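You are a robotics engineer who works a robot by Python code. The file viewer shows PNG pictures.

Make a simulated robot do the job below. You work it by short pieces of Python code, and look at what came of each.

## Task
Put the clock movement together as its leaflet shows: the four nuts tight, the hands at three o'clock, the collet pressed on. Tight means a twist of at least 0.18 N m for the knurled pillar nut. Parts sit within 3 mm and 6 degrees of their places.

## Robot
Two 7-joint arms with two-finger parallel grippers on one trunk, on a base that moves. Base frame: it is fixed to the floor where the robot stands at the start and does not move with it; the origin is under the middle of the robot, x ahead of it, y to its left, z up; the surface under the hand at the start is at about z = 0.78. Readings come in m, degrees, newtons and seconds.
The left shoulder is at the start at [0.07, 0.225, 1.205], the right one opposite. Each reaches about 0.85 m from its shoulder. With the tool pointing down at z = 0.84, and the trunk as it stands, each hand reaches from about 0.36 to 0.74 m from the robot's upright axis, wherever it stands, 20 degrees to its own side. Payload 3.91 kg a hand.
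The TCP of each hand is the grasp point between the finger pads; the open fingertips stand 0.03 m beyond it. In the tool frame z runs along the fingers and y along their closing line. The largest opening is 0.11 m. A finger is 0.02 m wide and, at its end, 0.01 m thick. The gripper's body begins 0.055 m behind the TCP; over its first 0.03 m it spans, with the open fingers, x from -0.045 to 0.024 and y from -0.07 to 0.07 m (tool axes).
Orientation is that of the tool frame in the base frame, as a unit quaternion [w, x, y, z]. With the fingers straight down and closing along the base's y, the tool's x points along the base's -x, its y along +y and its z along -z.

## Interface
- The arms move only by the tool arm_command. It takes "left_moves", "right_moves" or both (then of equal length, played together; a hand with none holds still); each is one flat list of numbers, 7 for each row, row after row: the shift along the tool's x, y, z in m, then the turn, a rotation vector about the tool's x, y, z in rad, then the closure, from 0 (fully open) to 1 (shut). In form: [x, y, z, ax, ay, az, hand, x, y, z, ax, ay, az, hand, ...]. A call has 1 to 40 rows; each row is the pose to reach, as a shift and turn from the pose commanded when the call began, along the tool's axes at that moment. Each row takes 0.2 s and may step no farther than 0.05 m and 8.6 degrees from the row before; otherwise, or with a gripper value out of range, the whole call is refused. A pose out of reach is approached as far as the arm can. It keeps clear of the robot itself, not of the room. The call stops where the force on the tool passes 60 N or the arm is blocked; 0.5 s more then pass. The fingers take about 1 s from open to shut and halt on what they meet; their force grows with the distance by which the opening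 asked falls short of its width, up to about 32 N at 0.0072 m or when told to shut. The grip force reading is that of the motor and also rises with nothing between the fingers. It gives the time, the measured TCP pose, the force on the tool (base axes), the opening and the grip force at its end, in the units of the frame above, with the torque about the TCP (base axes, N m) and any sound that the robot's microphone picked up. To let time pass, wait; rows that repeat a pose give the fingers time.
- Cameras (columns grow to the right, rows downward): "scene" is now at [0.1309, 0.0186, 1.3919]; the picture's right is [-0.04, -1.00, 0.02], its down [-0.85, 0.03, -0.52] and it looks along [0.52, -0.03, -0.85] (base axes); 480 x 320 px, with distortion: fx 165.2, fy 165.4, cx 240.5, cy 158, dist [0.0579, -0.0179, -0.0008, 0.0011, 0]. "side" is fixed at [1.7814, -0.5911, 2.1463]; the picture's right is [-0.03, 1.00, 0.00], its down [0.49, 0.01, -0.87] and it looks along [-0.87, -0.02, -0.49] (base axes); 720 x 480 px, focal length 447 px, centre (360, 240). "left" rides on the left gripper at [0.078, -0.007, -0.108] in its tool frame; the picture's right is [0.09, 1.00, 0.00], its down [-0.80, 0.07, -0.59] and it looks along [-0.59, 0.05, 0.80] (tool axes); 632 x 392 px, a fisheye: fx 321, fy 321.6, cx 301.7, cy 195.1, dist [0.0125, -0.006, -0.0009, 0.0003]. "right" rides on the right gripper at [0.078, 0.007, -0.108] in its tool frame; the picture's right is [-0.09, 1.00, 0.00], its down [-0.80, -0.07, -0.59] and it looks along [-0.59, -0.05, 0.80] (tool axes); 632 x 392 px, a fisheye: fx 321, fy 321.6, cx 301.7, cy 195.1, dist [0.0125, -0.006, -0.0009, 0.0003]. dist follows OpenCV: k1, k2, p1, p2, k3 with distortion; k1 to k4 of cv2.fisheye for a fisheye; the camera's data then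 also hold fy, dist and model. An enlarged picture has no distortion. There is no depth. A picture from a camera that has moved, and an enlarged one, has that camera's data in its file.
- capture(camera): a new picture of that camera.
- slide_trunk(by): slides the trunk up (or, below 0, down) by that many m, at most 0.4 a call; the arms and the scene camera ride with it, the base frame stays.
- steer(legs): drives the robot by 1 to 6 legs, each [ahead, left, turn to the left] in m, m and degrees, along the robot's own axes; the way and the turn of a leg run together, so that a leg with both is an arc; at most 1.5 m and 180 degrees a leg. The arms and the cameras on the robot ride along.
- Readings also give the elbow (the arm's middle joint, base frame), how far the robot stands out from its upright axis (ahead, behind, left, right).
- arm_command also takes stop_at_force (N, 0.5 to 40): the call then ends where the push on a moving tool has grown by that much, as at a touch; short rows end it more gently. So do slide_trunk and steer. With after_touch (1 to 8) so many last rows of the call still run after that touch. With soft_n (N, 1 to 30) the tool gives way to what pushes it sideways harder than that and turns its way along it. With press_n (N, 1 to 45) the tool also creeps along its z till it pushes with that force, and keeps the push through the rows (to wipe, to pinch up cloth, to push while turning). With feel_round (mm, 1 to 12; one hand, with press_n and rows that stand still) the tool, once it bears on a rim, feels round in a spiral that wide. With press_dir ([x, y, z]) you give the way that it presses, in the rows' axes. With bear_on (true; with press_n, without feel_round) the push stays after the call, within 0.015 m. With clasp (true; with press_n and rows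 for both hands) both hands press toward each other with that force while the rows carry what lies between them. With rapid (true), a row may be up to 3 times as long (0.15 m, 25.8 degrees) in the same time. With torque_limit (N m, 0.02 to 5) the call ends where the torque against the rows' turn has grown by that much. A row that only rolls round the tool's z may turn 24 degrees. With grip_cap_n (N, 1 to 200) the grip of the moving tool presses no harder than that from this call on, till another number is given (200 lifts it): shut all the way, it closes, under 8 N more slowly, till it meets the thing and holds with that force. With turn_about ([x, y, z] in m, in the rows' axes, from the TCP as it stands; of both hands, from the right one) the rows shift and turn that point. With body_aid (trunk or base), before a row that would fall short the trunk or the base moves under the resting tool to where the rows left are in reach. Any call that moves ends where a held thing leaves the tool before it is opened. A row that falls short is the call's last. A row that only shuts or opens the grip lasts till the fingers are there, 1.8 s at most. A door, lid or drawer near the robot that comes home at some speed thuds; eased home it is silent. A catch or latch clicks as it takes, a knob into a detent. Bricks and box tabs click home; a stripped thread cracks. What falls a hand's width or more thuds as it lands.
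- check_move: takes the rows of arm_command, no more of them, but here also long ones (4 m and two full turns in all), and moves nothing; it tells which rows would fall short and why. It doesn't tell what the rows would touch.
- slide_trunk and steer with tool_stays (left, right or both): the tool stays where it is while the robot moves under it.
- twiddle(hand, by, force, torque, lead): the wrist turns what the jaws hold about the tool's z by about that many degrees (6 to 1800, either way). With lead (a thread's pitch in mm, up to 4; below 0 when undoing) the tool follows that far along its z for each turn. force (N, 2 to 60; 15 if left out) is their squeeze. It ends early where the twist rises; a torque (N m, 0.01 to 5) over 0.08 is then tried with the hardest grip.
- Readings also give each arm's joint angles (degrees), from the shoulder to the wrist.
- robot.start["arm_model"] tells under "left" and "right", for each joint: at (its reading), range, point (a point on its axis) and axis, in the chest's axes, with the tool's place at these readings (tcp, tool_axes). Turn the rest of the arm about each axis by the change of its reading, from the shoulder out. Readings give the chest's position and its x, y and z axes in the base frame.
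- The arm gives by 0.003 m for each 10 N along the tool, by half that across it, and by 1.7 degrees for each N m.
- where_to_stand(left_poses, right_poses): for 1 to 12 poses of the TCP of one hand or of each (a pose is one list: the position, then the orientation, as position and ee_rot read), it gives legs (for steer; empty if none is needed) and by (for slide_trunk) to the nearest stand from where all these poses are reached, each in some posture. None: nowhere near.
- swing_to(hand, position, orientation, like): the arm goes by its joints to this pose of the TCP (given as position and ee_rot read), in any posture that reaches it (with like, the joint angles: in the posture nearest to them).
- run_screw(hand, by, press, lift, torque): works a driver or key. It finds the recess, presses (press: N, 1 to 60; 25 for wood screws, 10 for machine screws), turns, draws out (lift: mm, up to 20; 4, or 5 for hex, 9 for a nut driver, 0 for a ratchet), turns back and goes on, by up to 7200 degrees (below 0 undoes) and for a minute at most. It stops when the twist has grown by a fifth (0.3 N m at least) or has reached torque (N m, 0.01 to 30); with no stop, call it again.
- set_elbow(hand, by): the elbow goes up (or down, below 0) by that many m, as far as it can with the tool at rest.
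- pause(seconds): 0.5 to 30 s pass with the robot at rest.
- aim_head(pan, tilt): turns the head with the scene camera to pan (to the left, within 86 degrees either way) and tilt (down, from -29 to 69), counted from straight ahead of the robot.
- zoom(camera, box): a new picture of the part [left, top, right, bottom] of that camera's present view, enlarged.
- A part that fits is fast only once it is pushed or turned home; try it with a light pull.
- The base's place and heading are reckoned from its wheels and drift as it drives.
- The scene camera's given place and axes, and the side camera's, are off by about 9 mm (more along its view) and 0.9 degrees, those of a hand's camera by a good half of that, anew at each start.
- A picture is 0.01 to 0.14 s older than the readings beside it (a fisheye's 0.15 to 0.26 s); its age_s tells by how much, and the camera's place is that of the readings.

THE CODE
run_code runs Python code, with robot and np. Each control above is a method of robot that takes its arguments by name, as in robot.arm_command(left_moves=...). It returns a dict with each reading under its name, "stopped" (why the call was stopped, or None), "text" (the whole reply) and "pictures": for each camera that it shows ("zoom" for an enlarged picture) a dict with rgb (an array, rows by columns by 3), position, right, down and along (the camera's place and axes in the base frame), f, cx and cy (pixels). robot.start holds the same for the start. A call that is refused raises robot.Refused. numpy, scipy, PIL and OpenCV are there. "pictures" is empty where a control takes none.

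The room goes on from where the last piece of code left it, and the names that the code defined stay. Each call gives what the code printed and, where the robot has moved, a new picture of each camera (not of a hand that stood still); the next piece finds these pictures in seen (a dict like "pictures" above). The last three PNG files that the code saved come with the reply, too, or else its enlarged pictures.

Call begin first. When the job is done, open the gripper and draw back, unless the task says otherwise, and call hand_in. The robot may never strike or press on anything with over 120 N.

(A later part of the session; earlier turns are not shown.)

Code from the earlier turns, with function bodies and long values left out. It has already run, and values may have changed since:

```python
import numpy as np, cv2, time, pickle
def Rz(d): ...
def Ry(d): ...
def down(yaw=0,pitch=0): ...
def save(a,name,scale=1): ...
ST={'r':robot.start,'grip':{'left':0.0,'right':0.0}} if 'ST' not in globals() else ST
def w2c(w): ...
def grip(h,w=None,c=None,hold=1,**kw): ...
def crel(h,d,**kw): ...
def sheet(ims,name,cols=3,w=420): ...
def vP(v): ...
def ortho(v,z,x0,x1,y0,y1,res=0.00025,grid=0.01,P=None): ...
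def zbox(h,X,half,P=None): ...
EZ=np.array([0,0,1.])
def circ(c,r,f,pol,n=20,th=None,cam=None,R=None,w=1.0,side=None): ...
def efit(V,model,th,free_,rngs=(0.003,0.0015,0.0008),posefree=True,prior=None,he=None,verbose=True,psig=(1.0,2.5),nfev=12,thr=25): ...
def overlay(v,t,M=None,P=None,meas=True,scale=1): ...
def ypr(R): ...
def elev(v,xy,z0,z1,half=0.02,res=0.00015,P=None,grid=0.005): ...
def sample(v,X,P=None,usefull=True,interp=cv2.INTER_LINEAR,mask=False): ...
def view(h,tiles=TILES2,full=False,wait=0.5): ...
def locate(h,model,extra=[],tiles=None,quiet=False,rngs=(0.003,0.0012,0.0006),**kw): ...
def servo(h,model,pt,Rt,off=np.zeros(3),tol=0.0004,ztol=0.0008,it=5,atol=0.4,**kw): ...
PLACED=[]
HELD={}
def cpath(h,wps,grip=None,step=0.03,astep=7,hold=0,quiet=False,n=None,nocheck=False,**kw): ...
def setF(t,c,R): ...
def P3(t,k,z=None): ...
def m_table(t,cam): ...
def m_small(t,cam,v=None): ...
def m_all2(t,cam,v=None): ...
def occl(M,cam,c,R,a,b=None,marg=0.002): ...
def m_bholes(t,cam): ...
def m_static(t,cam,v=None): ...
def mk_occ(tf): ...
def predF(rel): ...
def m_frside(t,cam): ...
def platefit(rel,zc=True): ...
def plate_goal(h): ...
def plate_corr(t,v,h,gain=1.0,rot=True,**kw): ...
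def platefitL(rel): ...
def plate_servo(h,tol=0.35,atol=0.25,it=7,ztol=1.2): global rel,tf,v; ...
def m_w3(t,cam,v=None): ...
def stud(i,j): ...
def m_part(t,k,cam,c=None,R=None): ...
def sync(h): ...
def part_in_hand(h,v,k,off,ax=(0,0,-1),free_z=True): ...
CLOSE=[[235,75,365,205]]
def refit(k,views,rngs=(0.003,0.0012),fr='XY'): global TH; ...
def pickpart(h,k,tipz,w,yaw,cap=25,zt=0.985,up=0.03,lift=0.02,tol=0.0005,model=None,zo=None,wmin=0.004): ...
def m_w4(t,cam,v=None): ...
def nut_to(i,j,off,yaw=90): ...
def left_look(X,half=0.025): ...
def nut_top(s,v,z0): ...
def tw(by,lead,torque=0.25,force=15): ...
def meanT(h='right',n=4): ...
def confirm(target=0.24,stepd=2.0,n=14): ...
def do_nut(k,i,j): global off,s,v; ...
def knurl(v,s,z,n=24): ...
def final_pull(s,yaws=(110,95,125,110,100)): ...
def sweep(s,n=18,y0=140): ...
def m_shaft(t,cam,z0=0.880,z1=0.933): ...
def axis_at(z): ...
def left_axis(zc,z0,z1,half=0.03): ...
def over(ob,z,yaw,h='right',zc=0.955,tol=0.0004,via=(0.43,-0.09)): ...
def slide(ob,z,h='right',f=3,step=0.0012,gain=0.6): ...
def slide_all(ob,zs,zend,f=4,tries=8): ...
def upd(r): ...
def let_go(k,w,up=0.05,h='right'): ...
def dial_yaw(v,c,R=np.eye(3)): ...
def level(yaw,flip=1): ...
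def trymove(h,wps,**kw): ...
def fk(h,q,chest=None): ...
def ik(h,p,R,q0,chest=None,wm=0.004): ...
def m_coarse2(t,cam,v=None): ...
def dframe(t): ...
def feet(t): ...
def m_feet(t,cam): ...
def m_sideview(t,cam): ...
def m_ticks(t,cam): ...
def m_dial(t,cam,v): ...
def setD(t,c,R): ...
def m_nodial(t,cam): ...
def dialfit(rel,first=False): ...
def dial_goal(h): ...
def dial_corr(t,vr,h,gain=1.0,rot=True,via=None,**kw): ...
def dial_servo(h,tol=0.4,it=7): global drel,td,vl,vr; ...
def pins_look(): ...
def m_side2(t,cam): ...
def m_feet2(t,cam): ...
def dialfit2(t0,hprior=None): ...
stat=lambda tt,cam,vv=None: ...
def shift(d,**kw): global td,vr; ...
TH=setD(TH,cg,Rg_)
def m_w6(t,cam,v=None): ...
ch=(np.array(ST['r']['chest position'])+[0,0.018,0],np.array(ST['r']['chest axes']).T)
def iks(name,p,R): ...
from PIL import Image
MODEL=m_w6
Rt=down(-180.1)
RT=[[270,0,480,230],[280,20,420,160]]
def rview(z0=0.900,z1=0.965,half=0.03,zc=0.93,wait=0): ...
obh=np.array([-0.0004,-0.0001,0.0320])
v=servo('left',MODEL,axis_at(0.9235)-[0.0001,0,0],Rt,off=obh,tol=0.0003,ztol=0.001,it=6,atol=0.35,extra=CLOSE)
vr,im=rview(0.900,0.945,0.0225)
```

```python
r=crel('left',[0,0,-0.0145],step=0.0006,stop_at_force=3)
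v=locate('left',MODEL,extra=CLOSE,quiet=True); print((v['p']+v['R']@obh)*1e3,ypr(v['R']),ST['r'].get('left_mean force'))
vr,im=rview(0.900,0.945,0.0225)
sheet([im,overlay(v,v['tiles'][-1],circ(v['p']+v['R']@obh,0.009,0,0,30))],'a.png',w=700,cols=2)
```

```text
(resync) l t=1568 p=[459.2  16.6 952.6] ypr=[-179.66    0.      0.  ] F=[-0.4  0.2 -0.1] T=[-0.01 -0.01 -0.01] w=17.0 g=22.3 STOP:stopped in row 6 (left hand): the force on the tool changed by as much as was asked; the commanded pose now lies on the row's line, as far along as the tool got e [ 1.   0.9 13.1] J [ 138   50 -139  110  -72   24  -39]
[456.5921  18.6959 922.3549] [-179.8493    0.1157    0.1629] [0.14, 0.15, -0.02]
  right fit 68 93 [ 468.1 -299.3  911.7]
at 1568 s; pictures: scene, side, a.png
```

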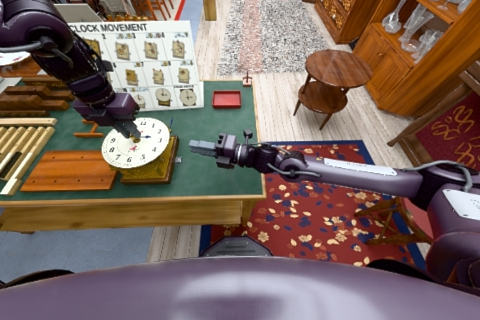

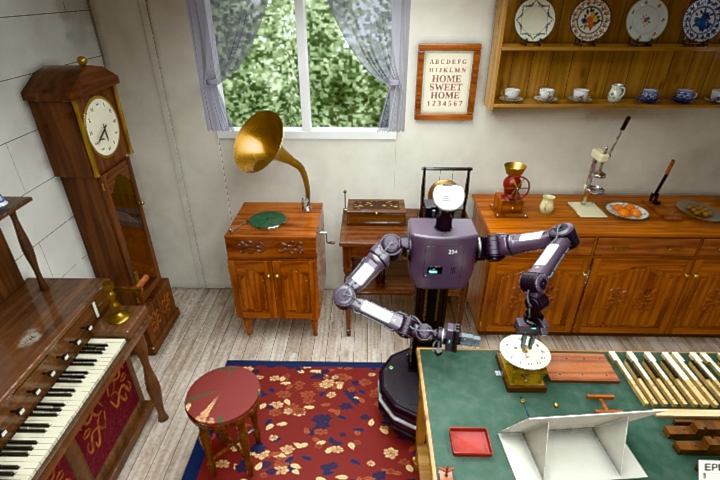

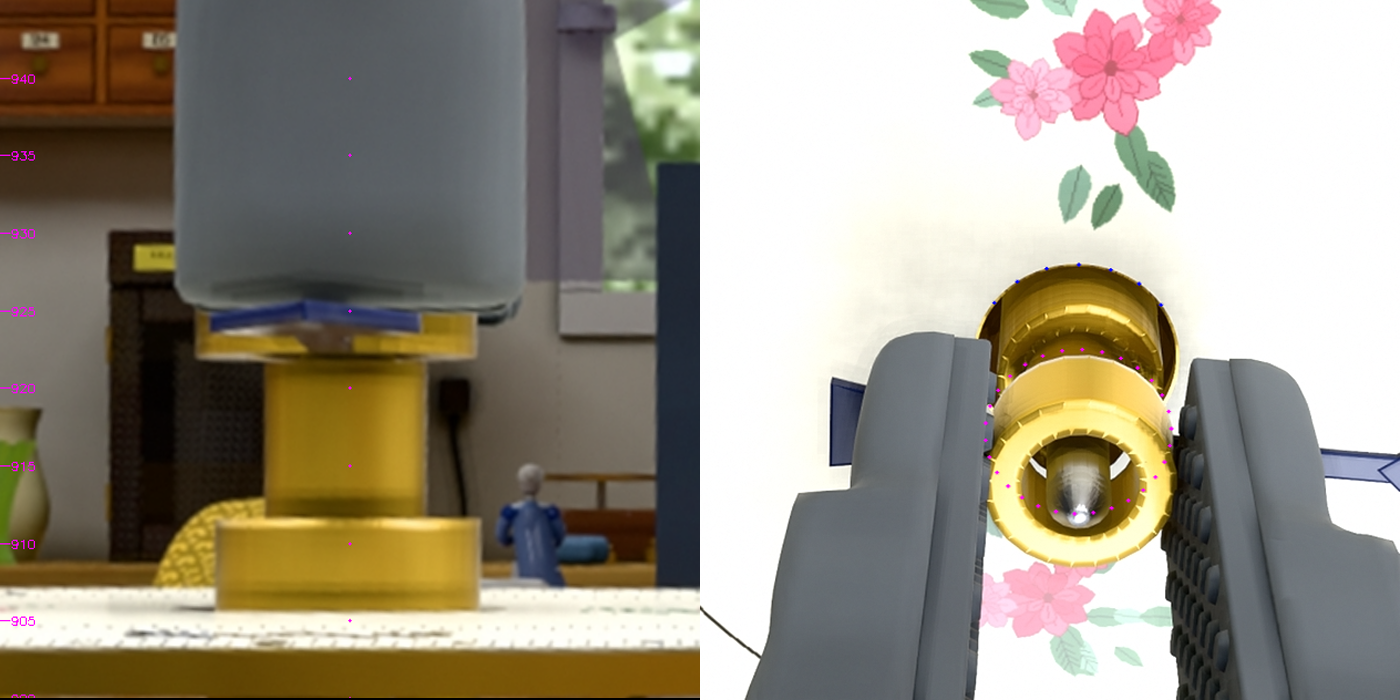

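```python
def ins(ob,Rt,z_from,z_to,tgt=(0,0),f=3,tol=0.00025,step=0.0006):
    v=servo('left',MODEL,axis_at(z_from)+[tgt[0],tgt[1],0],Rt,off=ob,tol=tol,ztol=0.0008,it=6,atol=0.45,extra=CLOSE)
    P=v['p']+v['R']@ob
    r=crel('left',[0,0,z_to-P[2]],step=step,stop_at_force=f,quiet=True)
    v=locate('left',MODEL,extra=CLOSE,quiet=True); P=v['p']+v['R']@ob
    print('stopped' if r.get('stopped') else 'free',np.round(P*1e3,2),'d',np.round((P-axis_at(P[2]))[:2]*1e3,2),np.round(ypr(v['R']),2),ST['r'].get('left_mean force'))
    return r,v,P
r,v,P=ins(obh,Rt,0.9228,0.9100,tgt=(0.0001,0))
vr,im=rview(0.900,0.945,0.0225)
sheet([im,overlay(v,v['tiles'][-1],circ(v['p']+v['R']@obh,0.009,0,0,30))],'a.png',w=700,cols=2)
```

```text
servo e=[0.61 0.22 0.36] a=[ 0.17  0.14 -0.26] inl 195/199
  servo e=[0.59 0.26 0.31] a=[ 0.17  0.14 -0.26] inl 194/200
  servo e=[-0.48 -0.34 -0.  ] a=[ 0.17  0.11 -0.25] inl 195/199
  servo e=[-0.52 -0.36 -0.04] a=[ 0.18  0.13 -0.26] inl 197/201
  servo e=[ 0.28  0.56 -0.04] a=[ 0.17  0.12 -0.24] inl 195/200
  servo e=[ 0.14 -0.07 -0.46] a=[ 0.17  0.12 -0.26] inl 196/201
(resync) l t=1578 p=[458.1  15.5 941.7] ypr=[-179.66    0.      0.  ] F=[-0.4 -0.1 -0.3] T=[ 0.03 -0.06 -0.03] w=17.0 g=22.1 STOP:stopped in row 22 (left hand): the force on the tool changed by as much as was asked; the commanded pose now lies on the row's line, as far along as the tool got e [-1.6 -1.4  0.8] J [ 137   50 -139  110  -71   23  -39]
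stopped [457.45  18.54 912.49] d [ 0.34 -0.36] [-179.83    0.12    0.19] [-0.13, -0.11, -0.07]
  right fit 66 83 [ 467.7 -299.1  911.9]
at 1578 s; pictures: scene, left, side, a.png
```

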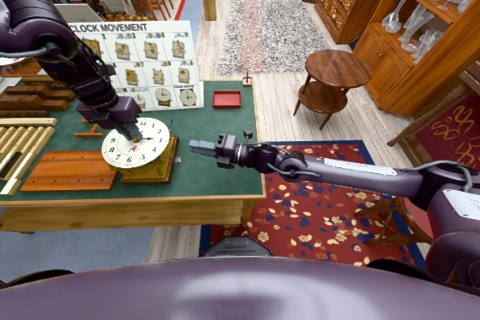

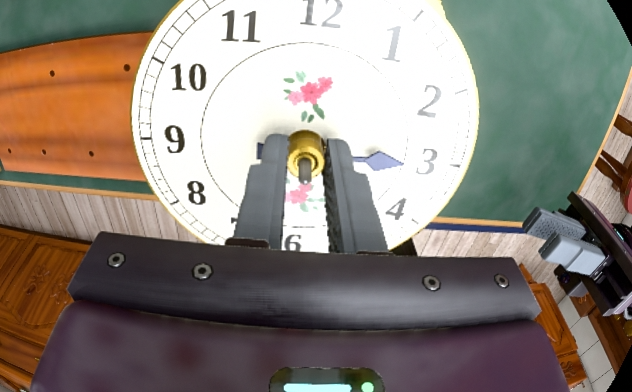

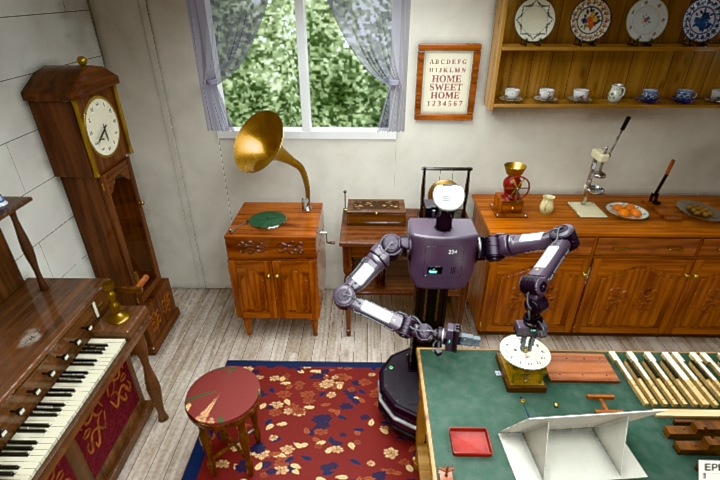

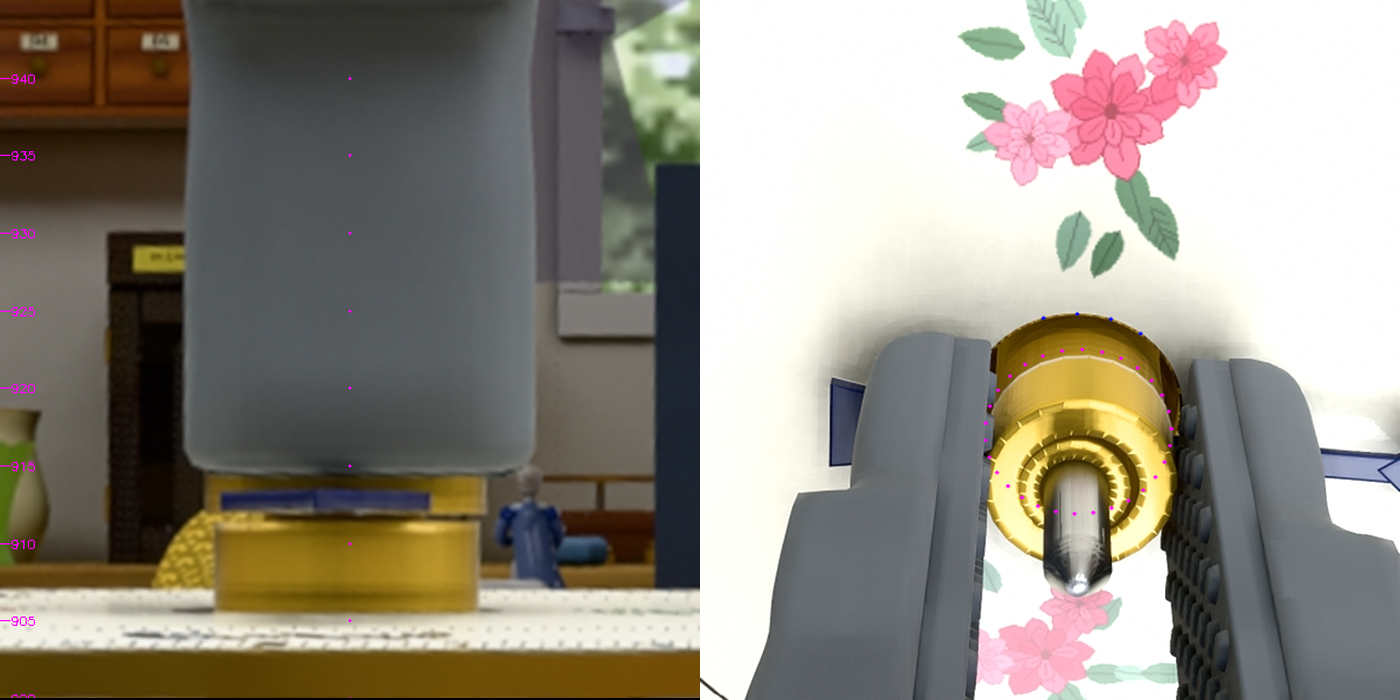

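```python
r=crel('left',[0,0,-0.005],step=0.0005,stop_at_force=8)
v=locate('left',MODEL,extra=CLOSE,quiet=True); P=v['p']+v['R']@obh; print(np.round(P*1e3,2),ST['r'].get('left_mean force'))
F=ST['r']['left_mean force'][2]
if F>1.5:
    crel('left',[0,0,min(F*0.0003,0.002)],step=0.0005); v=locate('left',MODEL,extra=CLOSE,quiet=True); P=v['p']+v['R']@obh; print(np.round(P*1e3,2),ST['r'].get('left_mean force'))
vr,im=rview(0.900,0.945,0.0225)
X=axis_at(0.91)
sheet([im,ortho(v,0.9125,X[0]-0.04,X[0]+0.04,X[1]-0.07,X[1]+0.04,0.00015)],'a.png',w=700,cols=2)
```

```text
(resync) l t=1580 p=[458.3  15.9 941.5] ypr=[-179.66    0.      0.  ] F=[0.8 0.2 1.2] T=[-0.01 -0.01 -0.01] w=17.0 g=22.1 STOP:stopped in row 7 (left hand): the force on the tool changed by as much as was asked; the commanded pose now lies on the row's line, as far along as the tool got e [0.2 0.4 3.8] J [ 137   50 -138  110  -71   23  -39]
[457.67  18.92 912.06] [0.29, -0.4, 1.73]
l t=1581 p=[458.5  15.5 942. ] ypr=[-179.66    0.      0.  ] F=[ 0.9 -0.3 -0.2] T=[-0.01 -0.03 -0.03] w=17.0 g=22.3 e [ 0.2 -0.4 -1. ] J [ 137   50 -138  110  -71   23  -39]
[456.73  18.69 912.45] [0.01, 0.27, -0.24]
  right fit 66 86 [ 467.7 -299.1  911.8]
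at 1582 s; pictures: scene, side, a.png
```

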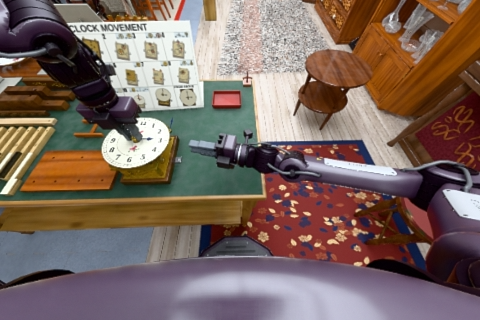

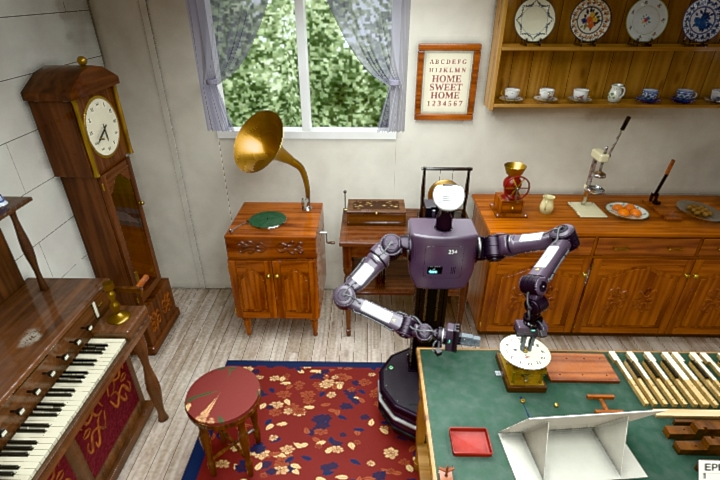

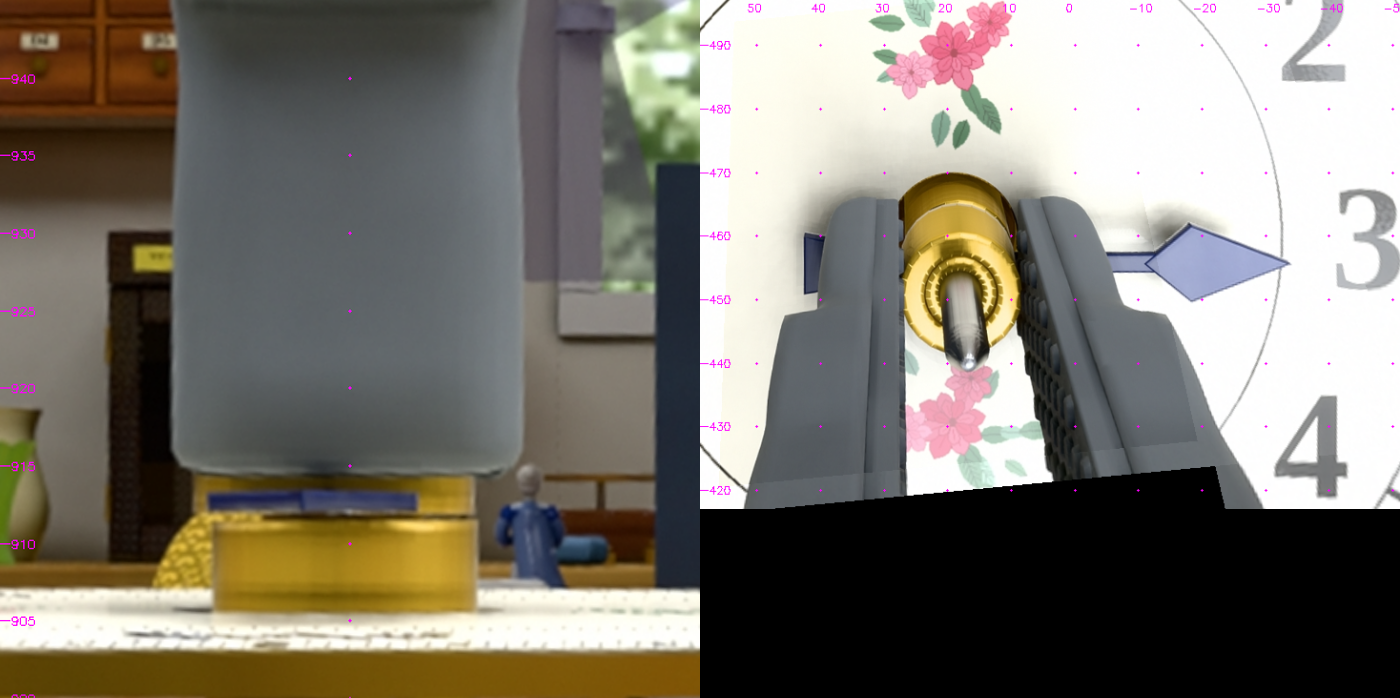

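```python
grip('left',0.027,hold=2); HELD['left']=None
r=crel('left',[0,0,0.04],step=0.004,stop_at_force=4)
v=locate('left',MODEL,extra=CLOSE,quiet=True)
vr,im=rview(0.900,0.945,0.0225)
sheet([im,ortho(v,0.9125,X[0]-0.04,X[0]+0.04,X[1]-0.07,X[1]+0.04,0.00015)],'a.png',w=700,cols=2)
```

```text
l t=1583 p=[458.5  15.9 942.6] ypr=[-179.66   -0.11    0.11] F=[-0.4  0.4 -0.8] T=[0.03 0.03 0.01] w=27.1 g=0.2
l t=1585 p=[457.7  16.  984.7] ypr=[-179.66   -0.      0.11] F=[0.1 0.2 0.3] T=[ 0.01 -0.01  0.02] w=27.1 g=0.1 e [-0.6  0.1  1.7] J [ 141   50 -136  109  -76   27  -40]
  right fit 76 96 [ 467.9 -299.2  911.8]
at 1586 s; pictures: scene, left, side, a.png
```

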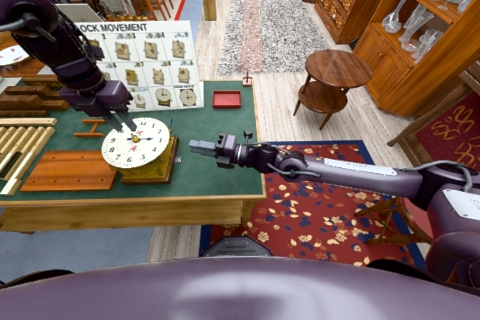

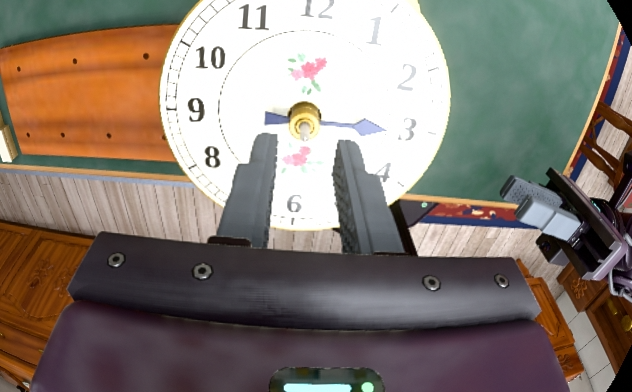

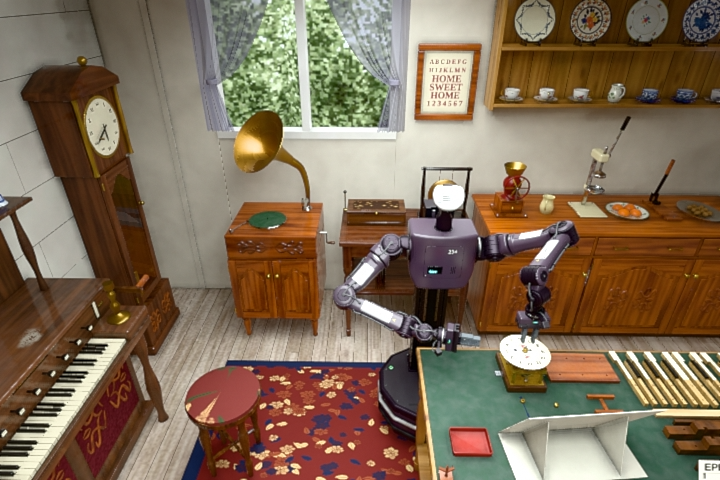

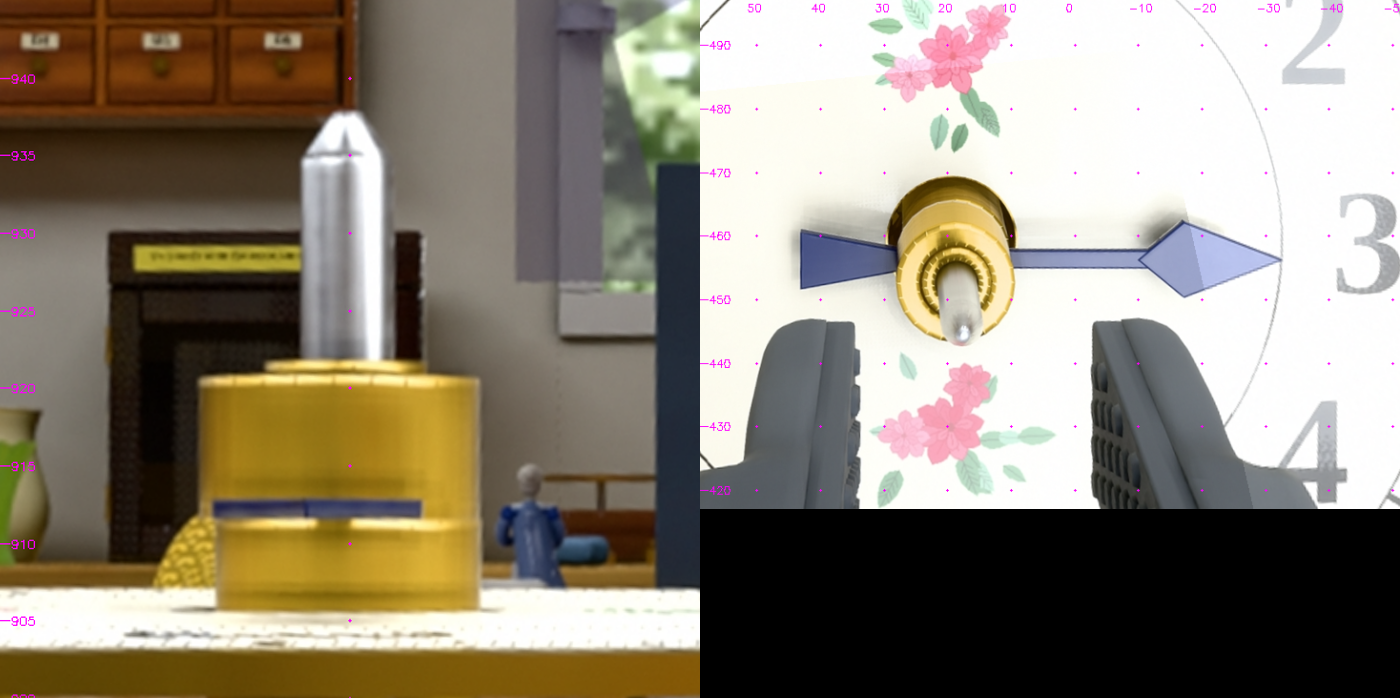

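```python
PLACED.append('hh')
vr2=view('right',tiles=[RT[0],[10,0,290,280],[90,0,290,200]],wait=0)
efit([vr2],lambda t,c,v:occl(m_side2(t,c),c,*dframe(t),0.095),TH,[],thr=7,psig=(3,4),verbose=False)
P=vP(vr2); pl=v['p']
ims=[]
for dy in (0,-0.05):
    xs=np.arange(-0.13,0.13,0.0004); zs=np.arange(0.27,-0.04,-0.0004)
    Xg=np.stack(np.broadcast_arrays(pl[0]+xs[None,:],pl[1]+dy+0*xs[None,:],pl[2]+zs[:,None]),-1)
    im=np.clip(sample(vr2,Xg,P)[0],0,255).astype(np.uint8).copy()
    for x in np.arange(-0.12,0.121,0.02):
        for z in np.arange(-0.02,0.261,0.02):
            cv2.circle(im,(int((x+0.13)/0.0004),int((0.27-z)/0.0004)),1,(0,255,0),-1)
        cv2.putText(im,f'{x*1e3:.0f}',(int((x+0.13)/0.0004)-10,12),0,0.35,(0,255,0),1)
    for z in np.arange(-0.02,0.261,0.02): cv2.putText(im,f'{z*1e3:.0f}',(2,int((0.27-z)/0.0004)+3),0,0.35,(0,255,0),1)
    ims.append(im)
save(np.hstack(ims),'a.png')
```

```text
at 1586 s; pictures: a.png
```

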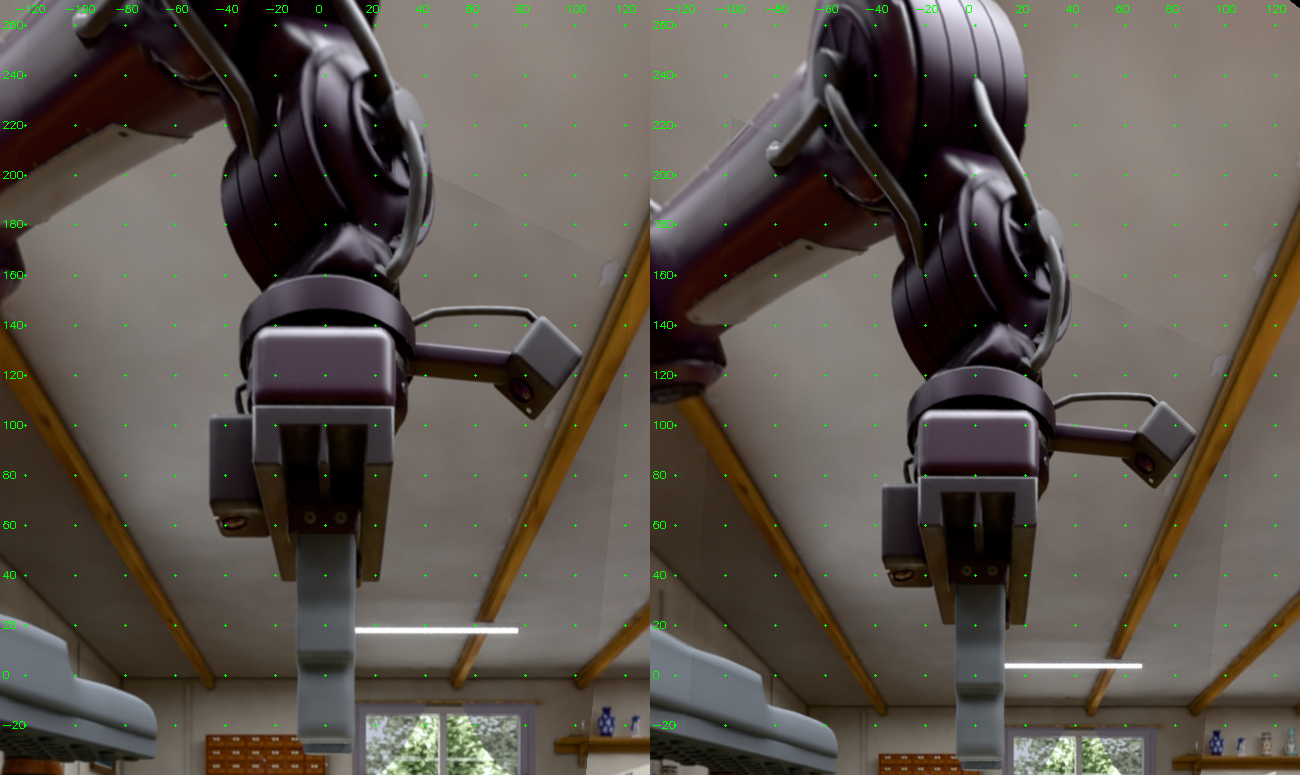

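```python
Rm=Rz(2.26)@Ry(10)@down(-180); c=P3(TH,'mh')
def tcp_for(tip,R): return np.array(tip)-R[:,2]*0.030
g=tcp_for([c[0],c[1],0.784],Rm); print(g)
cpath('left',[([g[0]+0.005,g[1],0.99],Rm),([g[0]+0.005,g[1],0.93],Rm)],step=0.02,grip=w2c(0.027))
v=locate('left',MODEL,extra=[zbox('left',c,0.07)])
refit('mh',[v]); c=P3(TH,'mh')
sheet([ortho(v,0.7825,c[0]-0.04,c[0]+0.10,c[1]-0.05,c[1]+0.05,0.0002)]+[overlay(v,t_,MODEL(TH,vP(v)[0])) for t_ in v['tiles'][:2]],'a.png',w=520)
```

```text
[ 0.5996 -0.0088  0.8135]
Traceback (most recent call last):
  File "code119", line 4, in <module>
    cpath('left',[([g[0]+0.005,g[1],0.99],Rm),([g[0]+0.005,g[1],0.93],Rm)],step=0.02,grip=w2c(0.027))
    ~~~~~^^^^^^^^^^^^^^^^^^^^^^^^^^^^^^^^^^^^^^^^^^^^^^^^^^^^^^^^^^^^^^^^^^^^^^^^^^^^^^^^^^^^^^^^^^^^
Short: left hand would fall short: row 8 (row 8: joint 3, 5 at its end (1 is at the shoulder); short by 0.006 m and 1.0 degrees; another posture of the arm reaches the last pose; with body_aid the robot looks for a place from which the rows are in reach)
at 1586 s; pictures: scene, side
```

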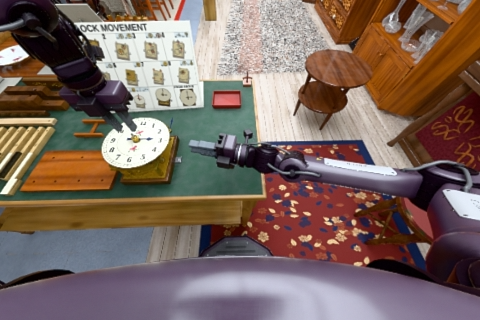

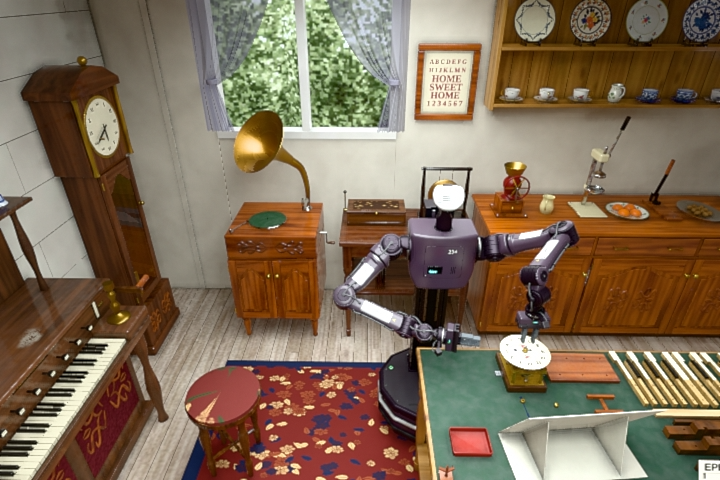

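```python
q=np.array(ST['r']['left_joint angles'])
for lean in (0,6,8,10):
    R=Rz(1)@Ry(lean)@down(-180)
    for p in [(0.462,0.019,0.978),(0.53,0.0,0.975),(0.60,-0.009,0.96),(0.60,-0.009,0.90),(0.60,-0.009,0.8135)]:
        x=ik('left',np.array(p),R,q,ch); print(lean,p,np.round(x[0]),round(float(x[1]),4),round(float(x[2]),1))
Image.fromarray(np.zeros((8,8,3),np.uint8)).save('t.png')
```

```text
0 (0.462, 0.019, 0.978) [ 138.   50. -135.  106.  -76.   26.  -41.] 0.0008 8.0
0 (0.53, 0.0, 0.975) [ 129.   38. -133.   89.  -73.   30.  -45.] 0.0008 10.7
0 (0.6, -0.009, 0.96) [ 119.   26. -133.   67.  -73.   36.  -52.] 0.0011 11.3
0 (0.6, -0.009, 0.9) [ 110.   28. -128.   67.  -71.   28.  -52.] 0.0007 13.2
0 (0.6, -0.009, 0.8135) [  97.   29. -120.   62.  -68.   19.  -54.] 0.0005 16.0
6 (0.462, 0.019, 0.978) [ 137.   44. -138.  101.  -76.   34.  -44.] 0.001 7.6
6 (0.53, 0.0, 0.975) [ 128.   32. -137.   83.  -75.   39.  -48.] 0.0011 9.5
6 (0.6, -0.009, 0.96) [ 118.   18. -140.   58.  -75.   47.  -57.] 0.0022 6.8
6 (0.6, -0.009, 0.9) [ 110.   21. -134.   58.  -73.   39.  -56.] 0.0014 11.0
6 (0.6, -0.009, 0.8135) [  97.   21. -127.   52.  -71.   30.  -58.] 0.0009 13.4
8 (0.462, 0.019, 0.978) [ 137.   42. -139.   99.  -77.   36.  -45.] 0.001 7.4
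8 (0.53, 0.0, 0.975) [ 128.   30. -139.   81.  -75.   42.  -50.] 0.0013 8.3
8 (0.6, -0.009, 0.96) [ 117.   15. -144.   55.  -76.   52.  -59.] 0.0031 3.5
8 (0.6, -0.009, 0.9) [ 109.   18. -137.   54.  -74.   43.  -58.] 0.0019 10.0
8 (0.6, -0.009, 0.8135) [  96.   18. -130.   48.  -72.   34.  -59.] 0.0013 12.4
10 (0.462, 0.019, 0.978) [ 136.   40. -140.   98.  -77.   39.  -46.] 0.0011 6.5
10 (0.53, 0.0, 0.975) [ 128.   28. -140.   79.  -76.   45.  -51.] 0.0015 6.5
10 (0.6, -0.009, 0.96) [ 116.   12. -147.   51.  -77.   57.  -62.] 0.0053 0.0
10 (0.6, -0.009, 0.9) [ 108.   15. -140.   51.  -75.   48.  -60.] 0.0027 6.6
10 (0.6, -0.009, 0.8135) [  96.   15. -133.   43.  -73.   39.  -61.] 0.0019 11.4
at 1586 s; pictures: t.png
```

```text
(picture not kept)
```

```python
LEAN=9
Rm=Rz(2.26)@Ry(LEAN)@down(-180); c=P3(TH,'mh')
g=tcp_for([c[0],c[1],0.784],Rm); print(g)
cpath('left',[([0.52,0.0,0.98],down(-178)),([g[0]+0.003,g[1],0.96],down(-178)),([g[0]+0.003,g[1],0.91],Rm)],step=0.02,grip=w2c(0.027))
v=locate('left',MODEL,extra=[zbox('left',c,0.07)])
refit('mh',[v]); c=P3(TH,'mh')
sheet([ortho(v,0.7825,c[0]-0.04,c[0]+0.10,c[1]-0.05,c[1]+0.05,0.0002)]+[overlay(v,t_,MODEL(TH,vP(v)[0])) for t_ in v['tiles'][:2]],'a.png',w=520)
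```

```text
[ 0.5991 -0.0088  0.8136]
l t=1589 p=[603.1  -9.6 909.9] ypr=[-177.83   -8.84    0.18] F=[ 0.5  0.2 -0.2] T=[-0.02 -0.03 -0.04] w=27.1 g=0.0 e [ 1.  -0.8 -0.1] J [ 113   17 -143   56  -71   48  -55]
  vis p=[602.27  -6.08 911.08] ypr=[-178.02   -8.97    0.2 ] inl 205/208 sd=[0.11 0.1  0.18] vs cmd [0.2 2.7 1.1]
  refit mh [594.46  -8.94] shift [0.04 0.04] inl 34 34
at 1590 s; pictures: scene, left, side, a.png
```

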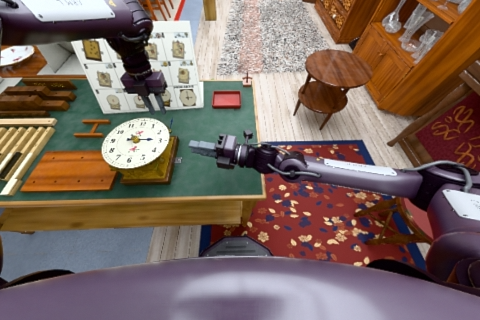

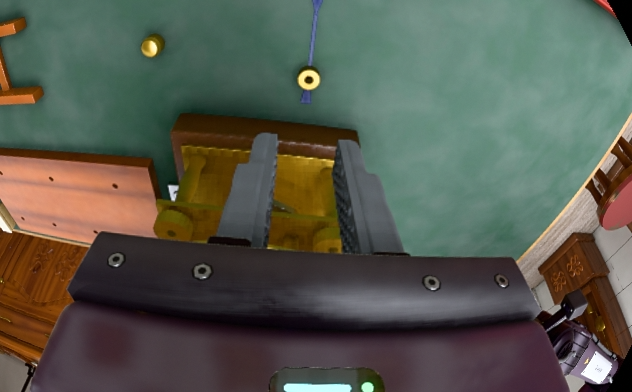

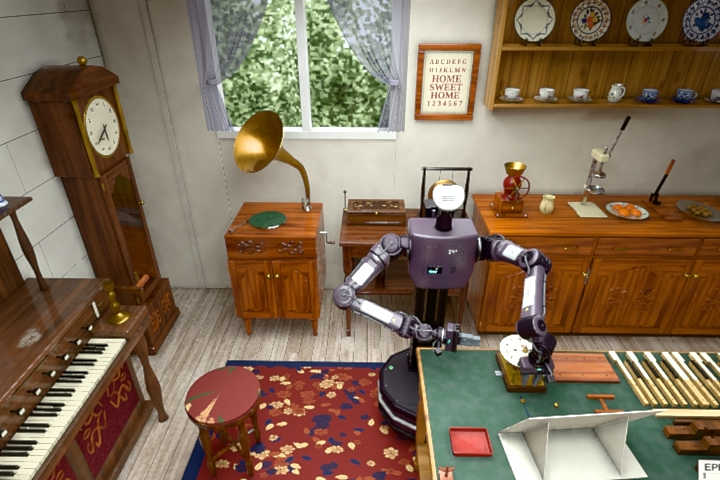

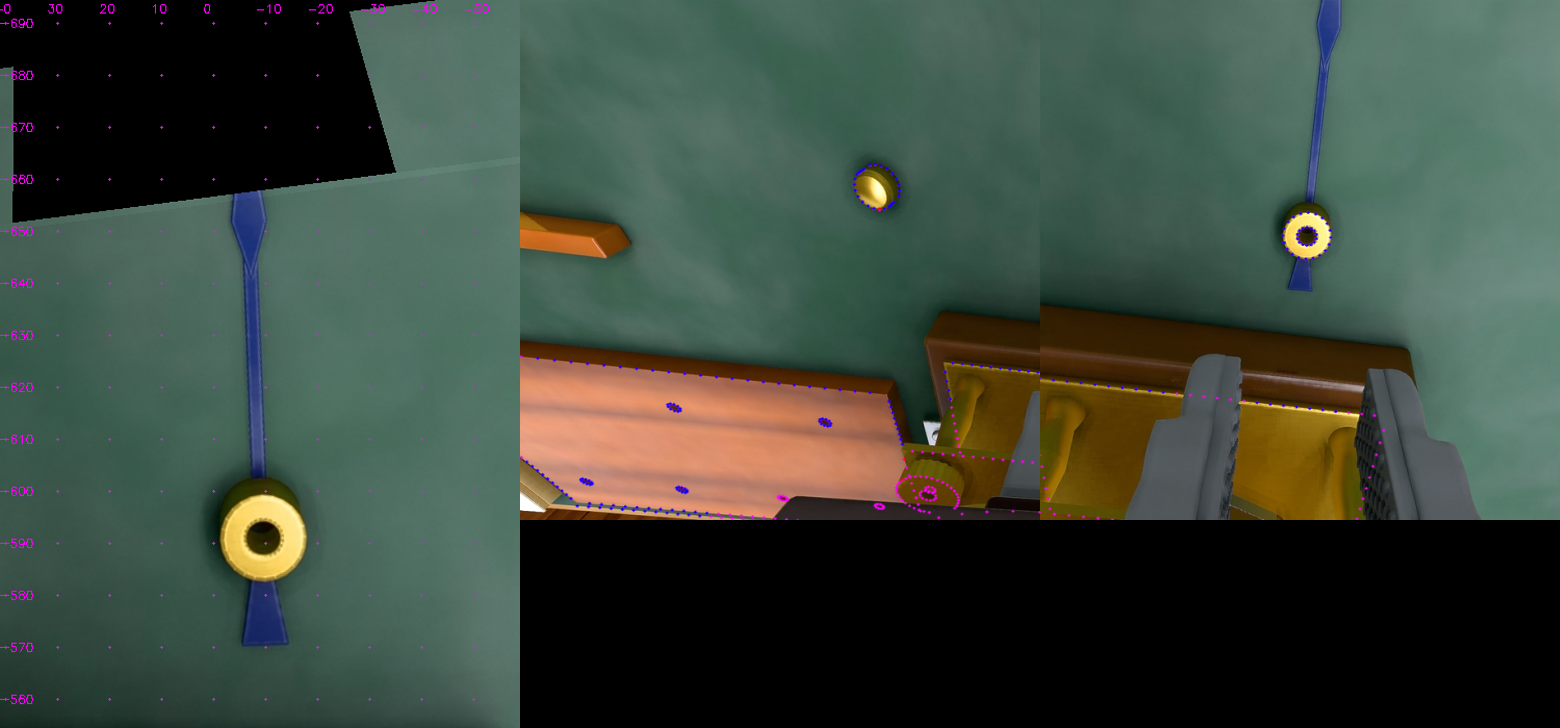

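```python
g=tcp_for([c[0],c[1],0.7842],Rm)
e=g-v['p']
r=crel('left',[e[0],e[1],e[2]+0.02],step=0.006,stop_at_force=4)
assert not r.get('stopped')
v=servo('left',MODEL,g+[0,0,0.02],Rm,tol=0.001,ztol=0.002,it=3,atol=0.5,extra=CLOSE)
r=crel('left',np.array([0,0,-0.019])+v['e']*0.5,step=0.003,stop_at_force=3)
v=servo('left',MODEL,g,Rm,tol=0.0005,ztol=0.0006,it=6,atol=0.35,extra=CLOSE)
refit('mh',[v],rngs=(0.0012,)); c=P3(TH,'mh'); offm=v['R'].T@(c-v['p']); axm=v['R'].T@EZ; print(offm*1e3,axm,v['p'],ypr(v['R']),ST['r'].get('left_mean force'))
sheet([overlay(v,t_,MODEL(TH,vP(v)[0])) for t_ in v['tiles']],'a.png',w=560,cols=2)
```

```text
l t=1593 p=[599.6 -12.6 832.4] ypr=[-177.83   -8.84    0.18] F=[1.5 0.4 0. ] T=[ 0.02  0.03 -0.01] w=27.1 g=0.1 e [ 0.6 -1.1 -0.4] J [ 102   19 -136   54  -69   39  -54]
  servo e=[0.73 0.1  0.39] a=[0.14 0.09 0.25] inl 82/84
l t=1596 p=[599.5 -10.1 813. ] ypr=[-177.83   -8.84    0.18] F=[-0.3  0.4 -0.2] T=[-0.03 -0.02  0.05] w=27.1 g=0.1 e [ 0.2  1.3 -0.9] J [ 100   18 -136   52  -68   38  -54]
  servo e=[ 0.45 -0.55  0.09] a=[0.23 0.12 0.13] inl 58/61
  servo e=[-0.81  0.4  -0.85] a=[-0.17 -0.01  0.08] inl 60/63
  servo e=[ 0.5   0.15 -0.22] a=[-0.17 -0.01  0.08] inl 61/64
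  servo e=[-0.16  0.19  0.36] a=[-0.18  0.03  0.09] inl 60/63
  refit mh [594.46  -8.93] shift [0.   0.01] inl 32 34
[-1.0982 -0.1234 24.1548] [-0.1557 -0.0031 -0.9878] [ 0.5993 -0.0089  0.8135] [-177.8048   -8.9585   -0.1775] [0.15, 0.04, -0.01]
at 1599 s; pictures: scene, left, side, a.png
```

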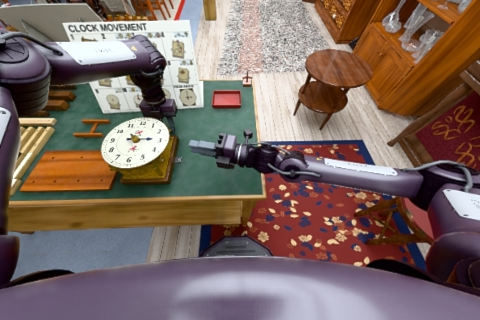

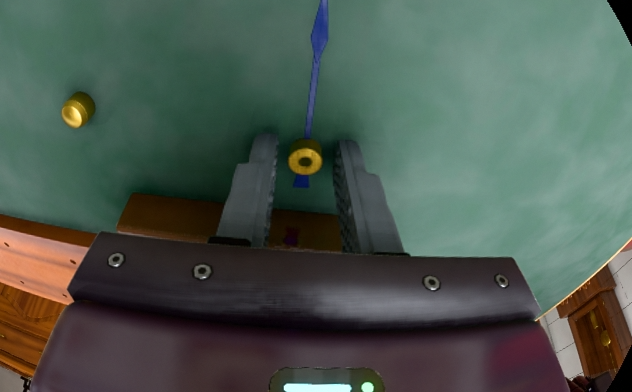

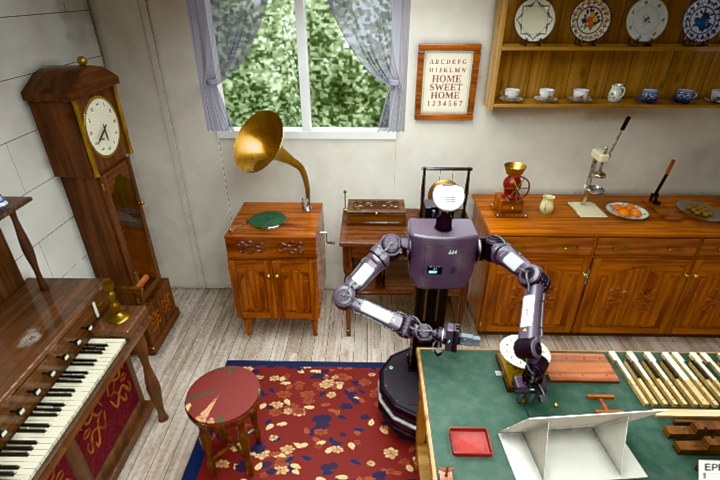

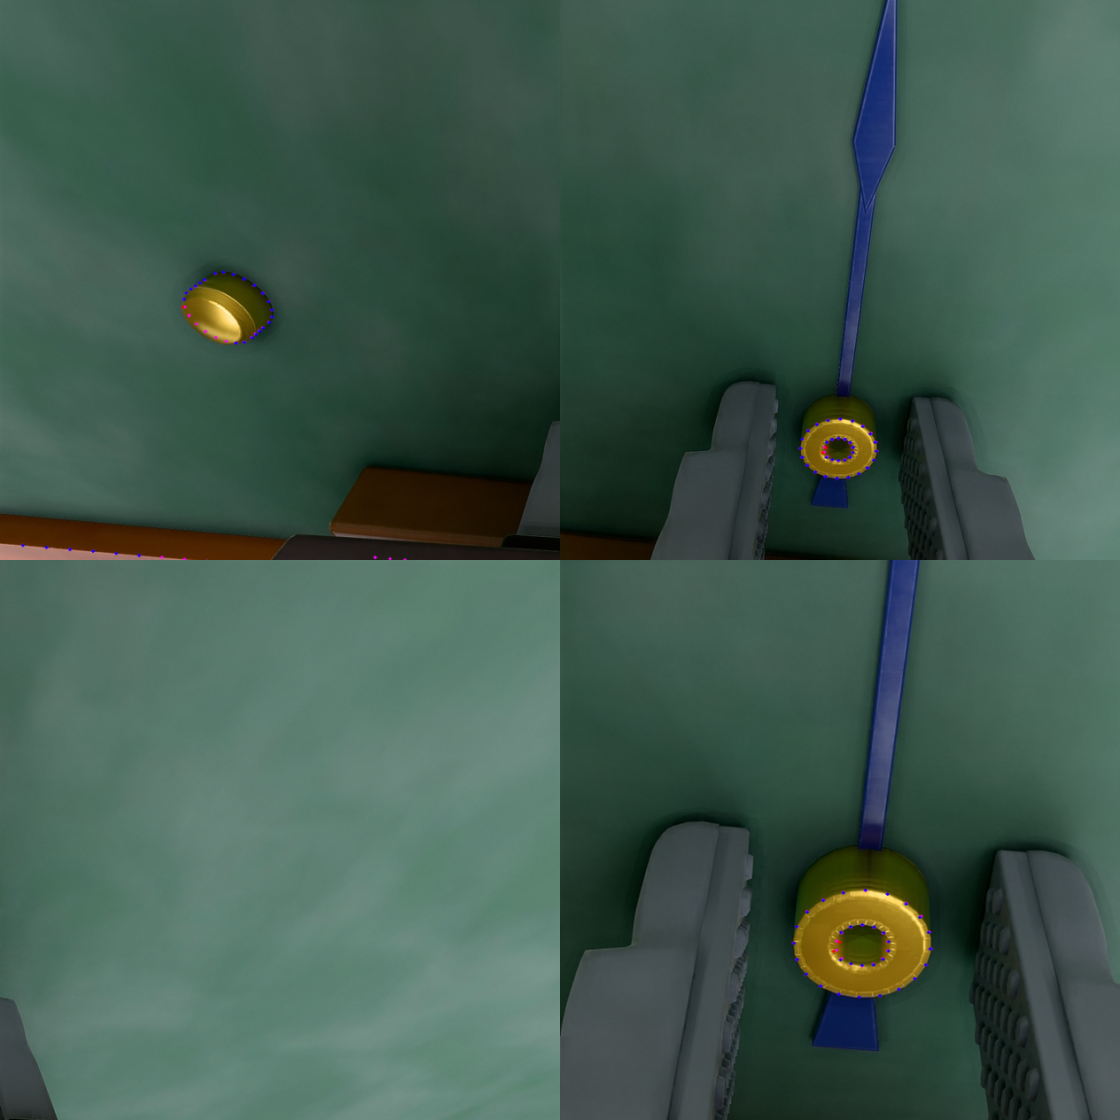

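```python
vpick=v
r=grip('left',c=1.0,grip_cap_n=25,hold=3); print(r['left_width'],r['left_grasp_force'],r.get('left_mean force'))
assert r['left_width']>0.01
HELD['left']='mh'
r=crel('left',[0,0,0.02],step=0.003,stop_at_force=6)
r=crel('left',[0.003,0,0.075],step=0.008,stop_at_force=6)
v=locate('left',MODEL,extra=CLOSE)
o=offm.copy(); o[1]=0
offm2,im=part_in_hand('left',v,'mh',o,axm)
c5=v['p']+v['R']@offm2
sheet([im,ortho(v,c5[2]-0.0075,c5[0]-0.04,c5[0]+0.10,c5[1]-0.04,c5[1]+0.04,0.0002)],'a.png',w=520,cols=2); print(c5)
```

```text
l t=1601 p=[599.4 -11.5 812. ] ypr=[-177.79   -9.06   -0.29] F=[-0.2  0.4  0.2] T=[ 0.01  0.01 -0.02] w=15.2 g=21.3
0.0152 21.3 [-0.09, 0.06, -0.14]
l t=1603 p=[599.4 -11.  832.2] ypr=[-177.79   -9.17   -0.29] F=[ 0.7  0.6 -0.4] T=[ 0.   -0.03 -0.02] w=15.2 g=21.5 e [-0.1  0.5 -1. ] J [ 102   18 -136   53  -70   39  -54]
l t=1606 p=[603.7 -10.5 908. ] ypr=[-177.68   -9.17   -0.3 ] F=[-0.1  0.   0.4] T=[0.03 0.02 0.01] w=15.2 g=21.4 e [ 1.2  1.  -0.2] J [ 110   17 -138   53  -77   45  -59]
  vis p=[602.05  -8.47 908.39] ypr=[-177.98   -9.2    -0.23] inl 168/169 sd=[0.13 0.2  0.24] vs cmd [-0.5  3.1  0.2]
  in hand [-1.24  0.24 24.13] 18 21
[ 0.597  -0.0088  0.8848]
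at 1607 s; pictures: scene, left, side, a.png
```

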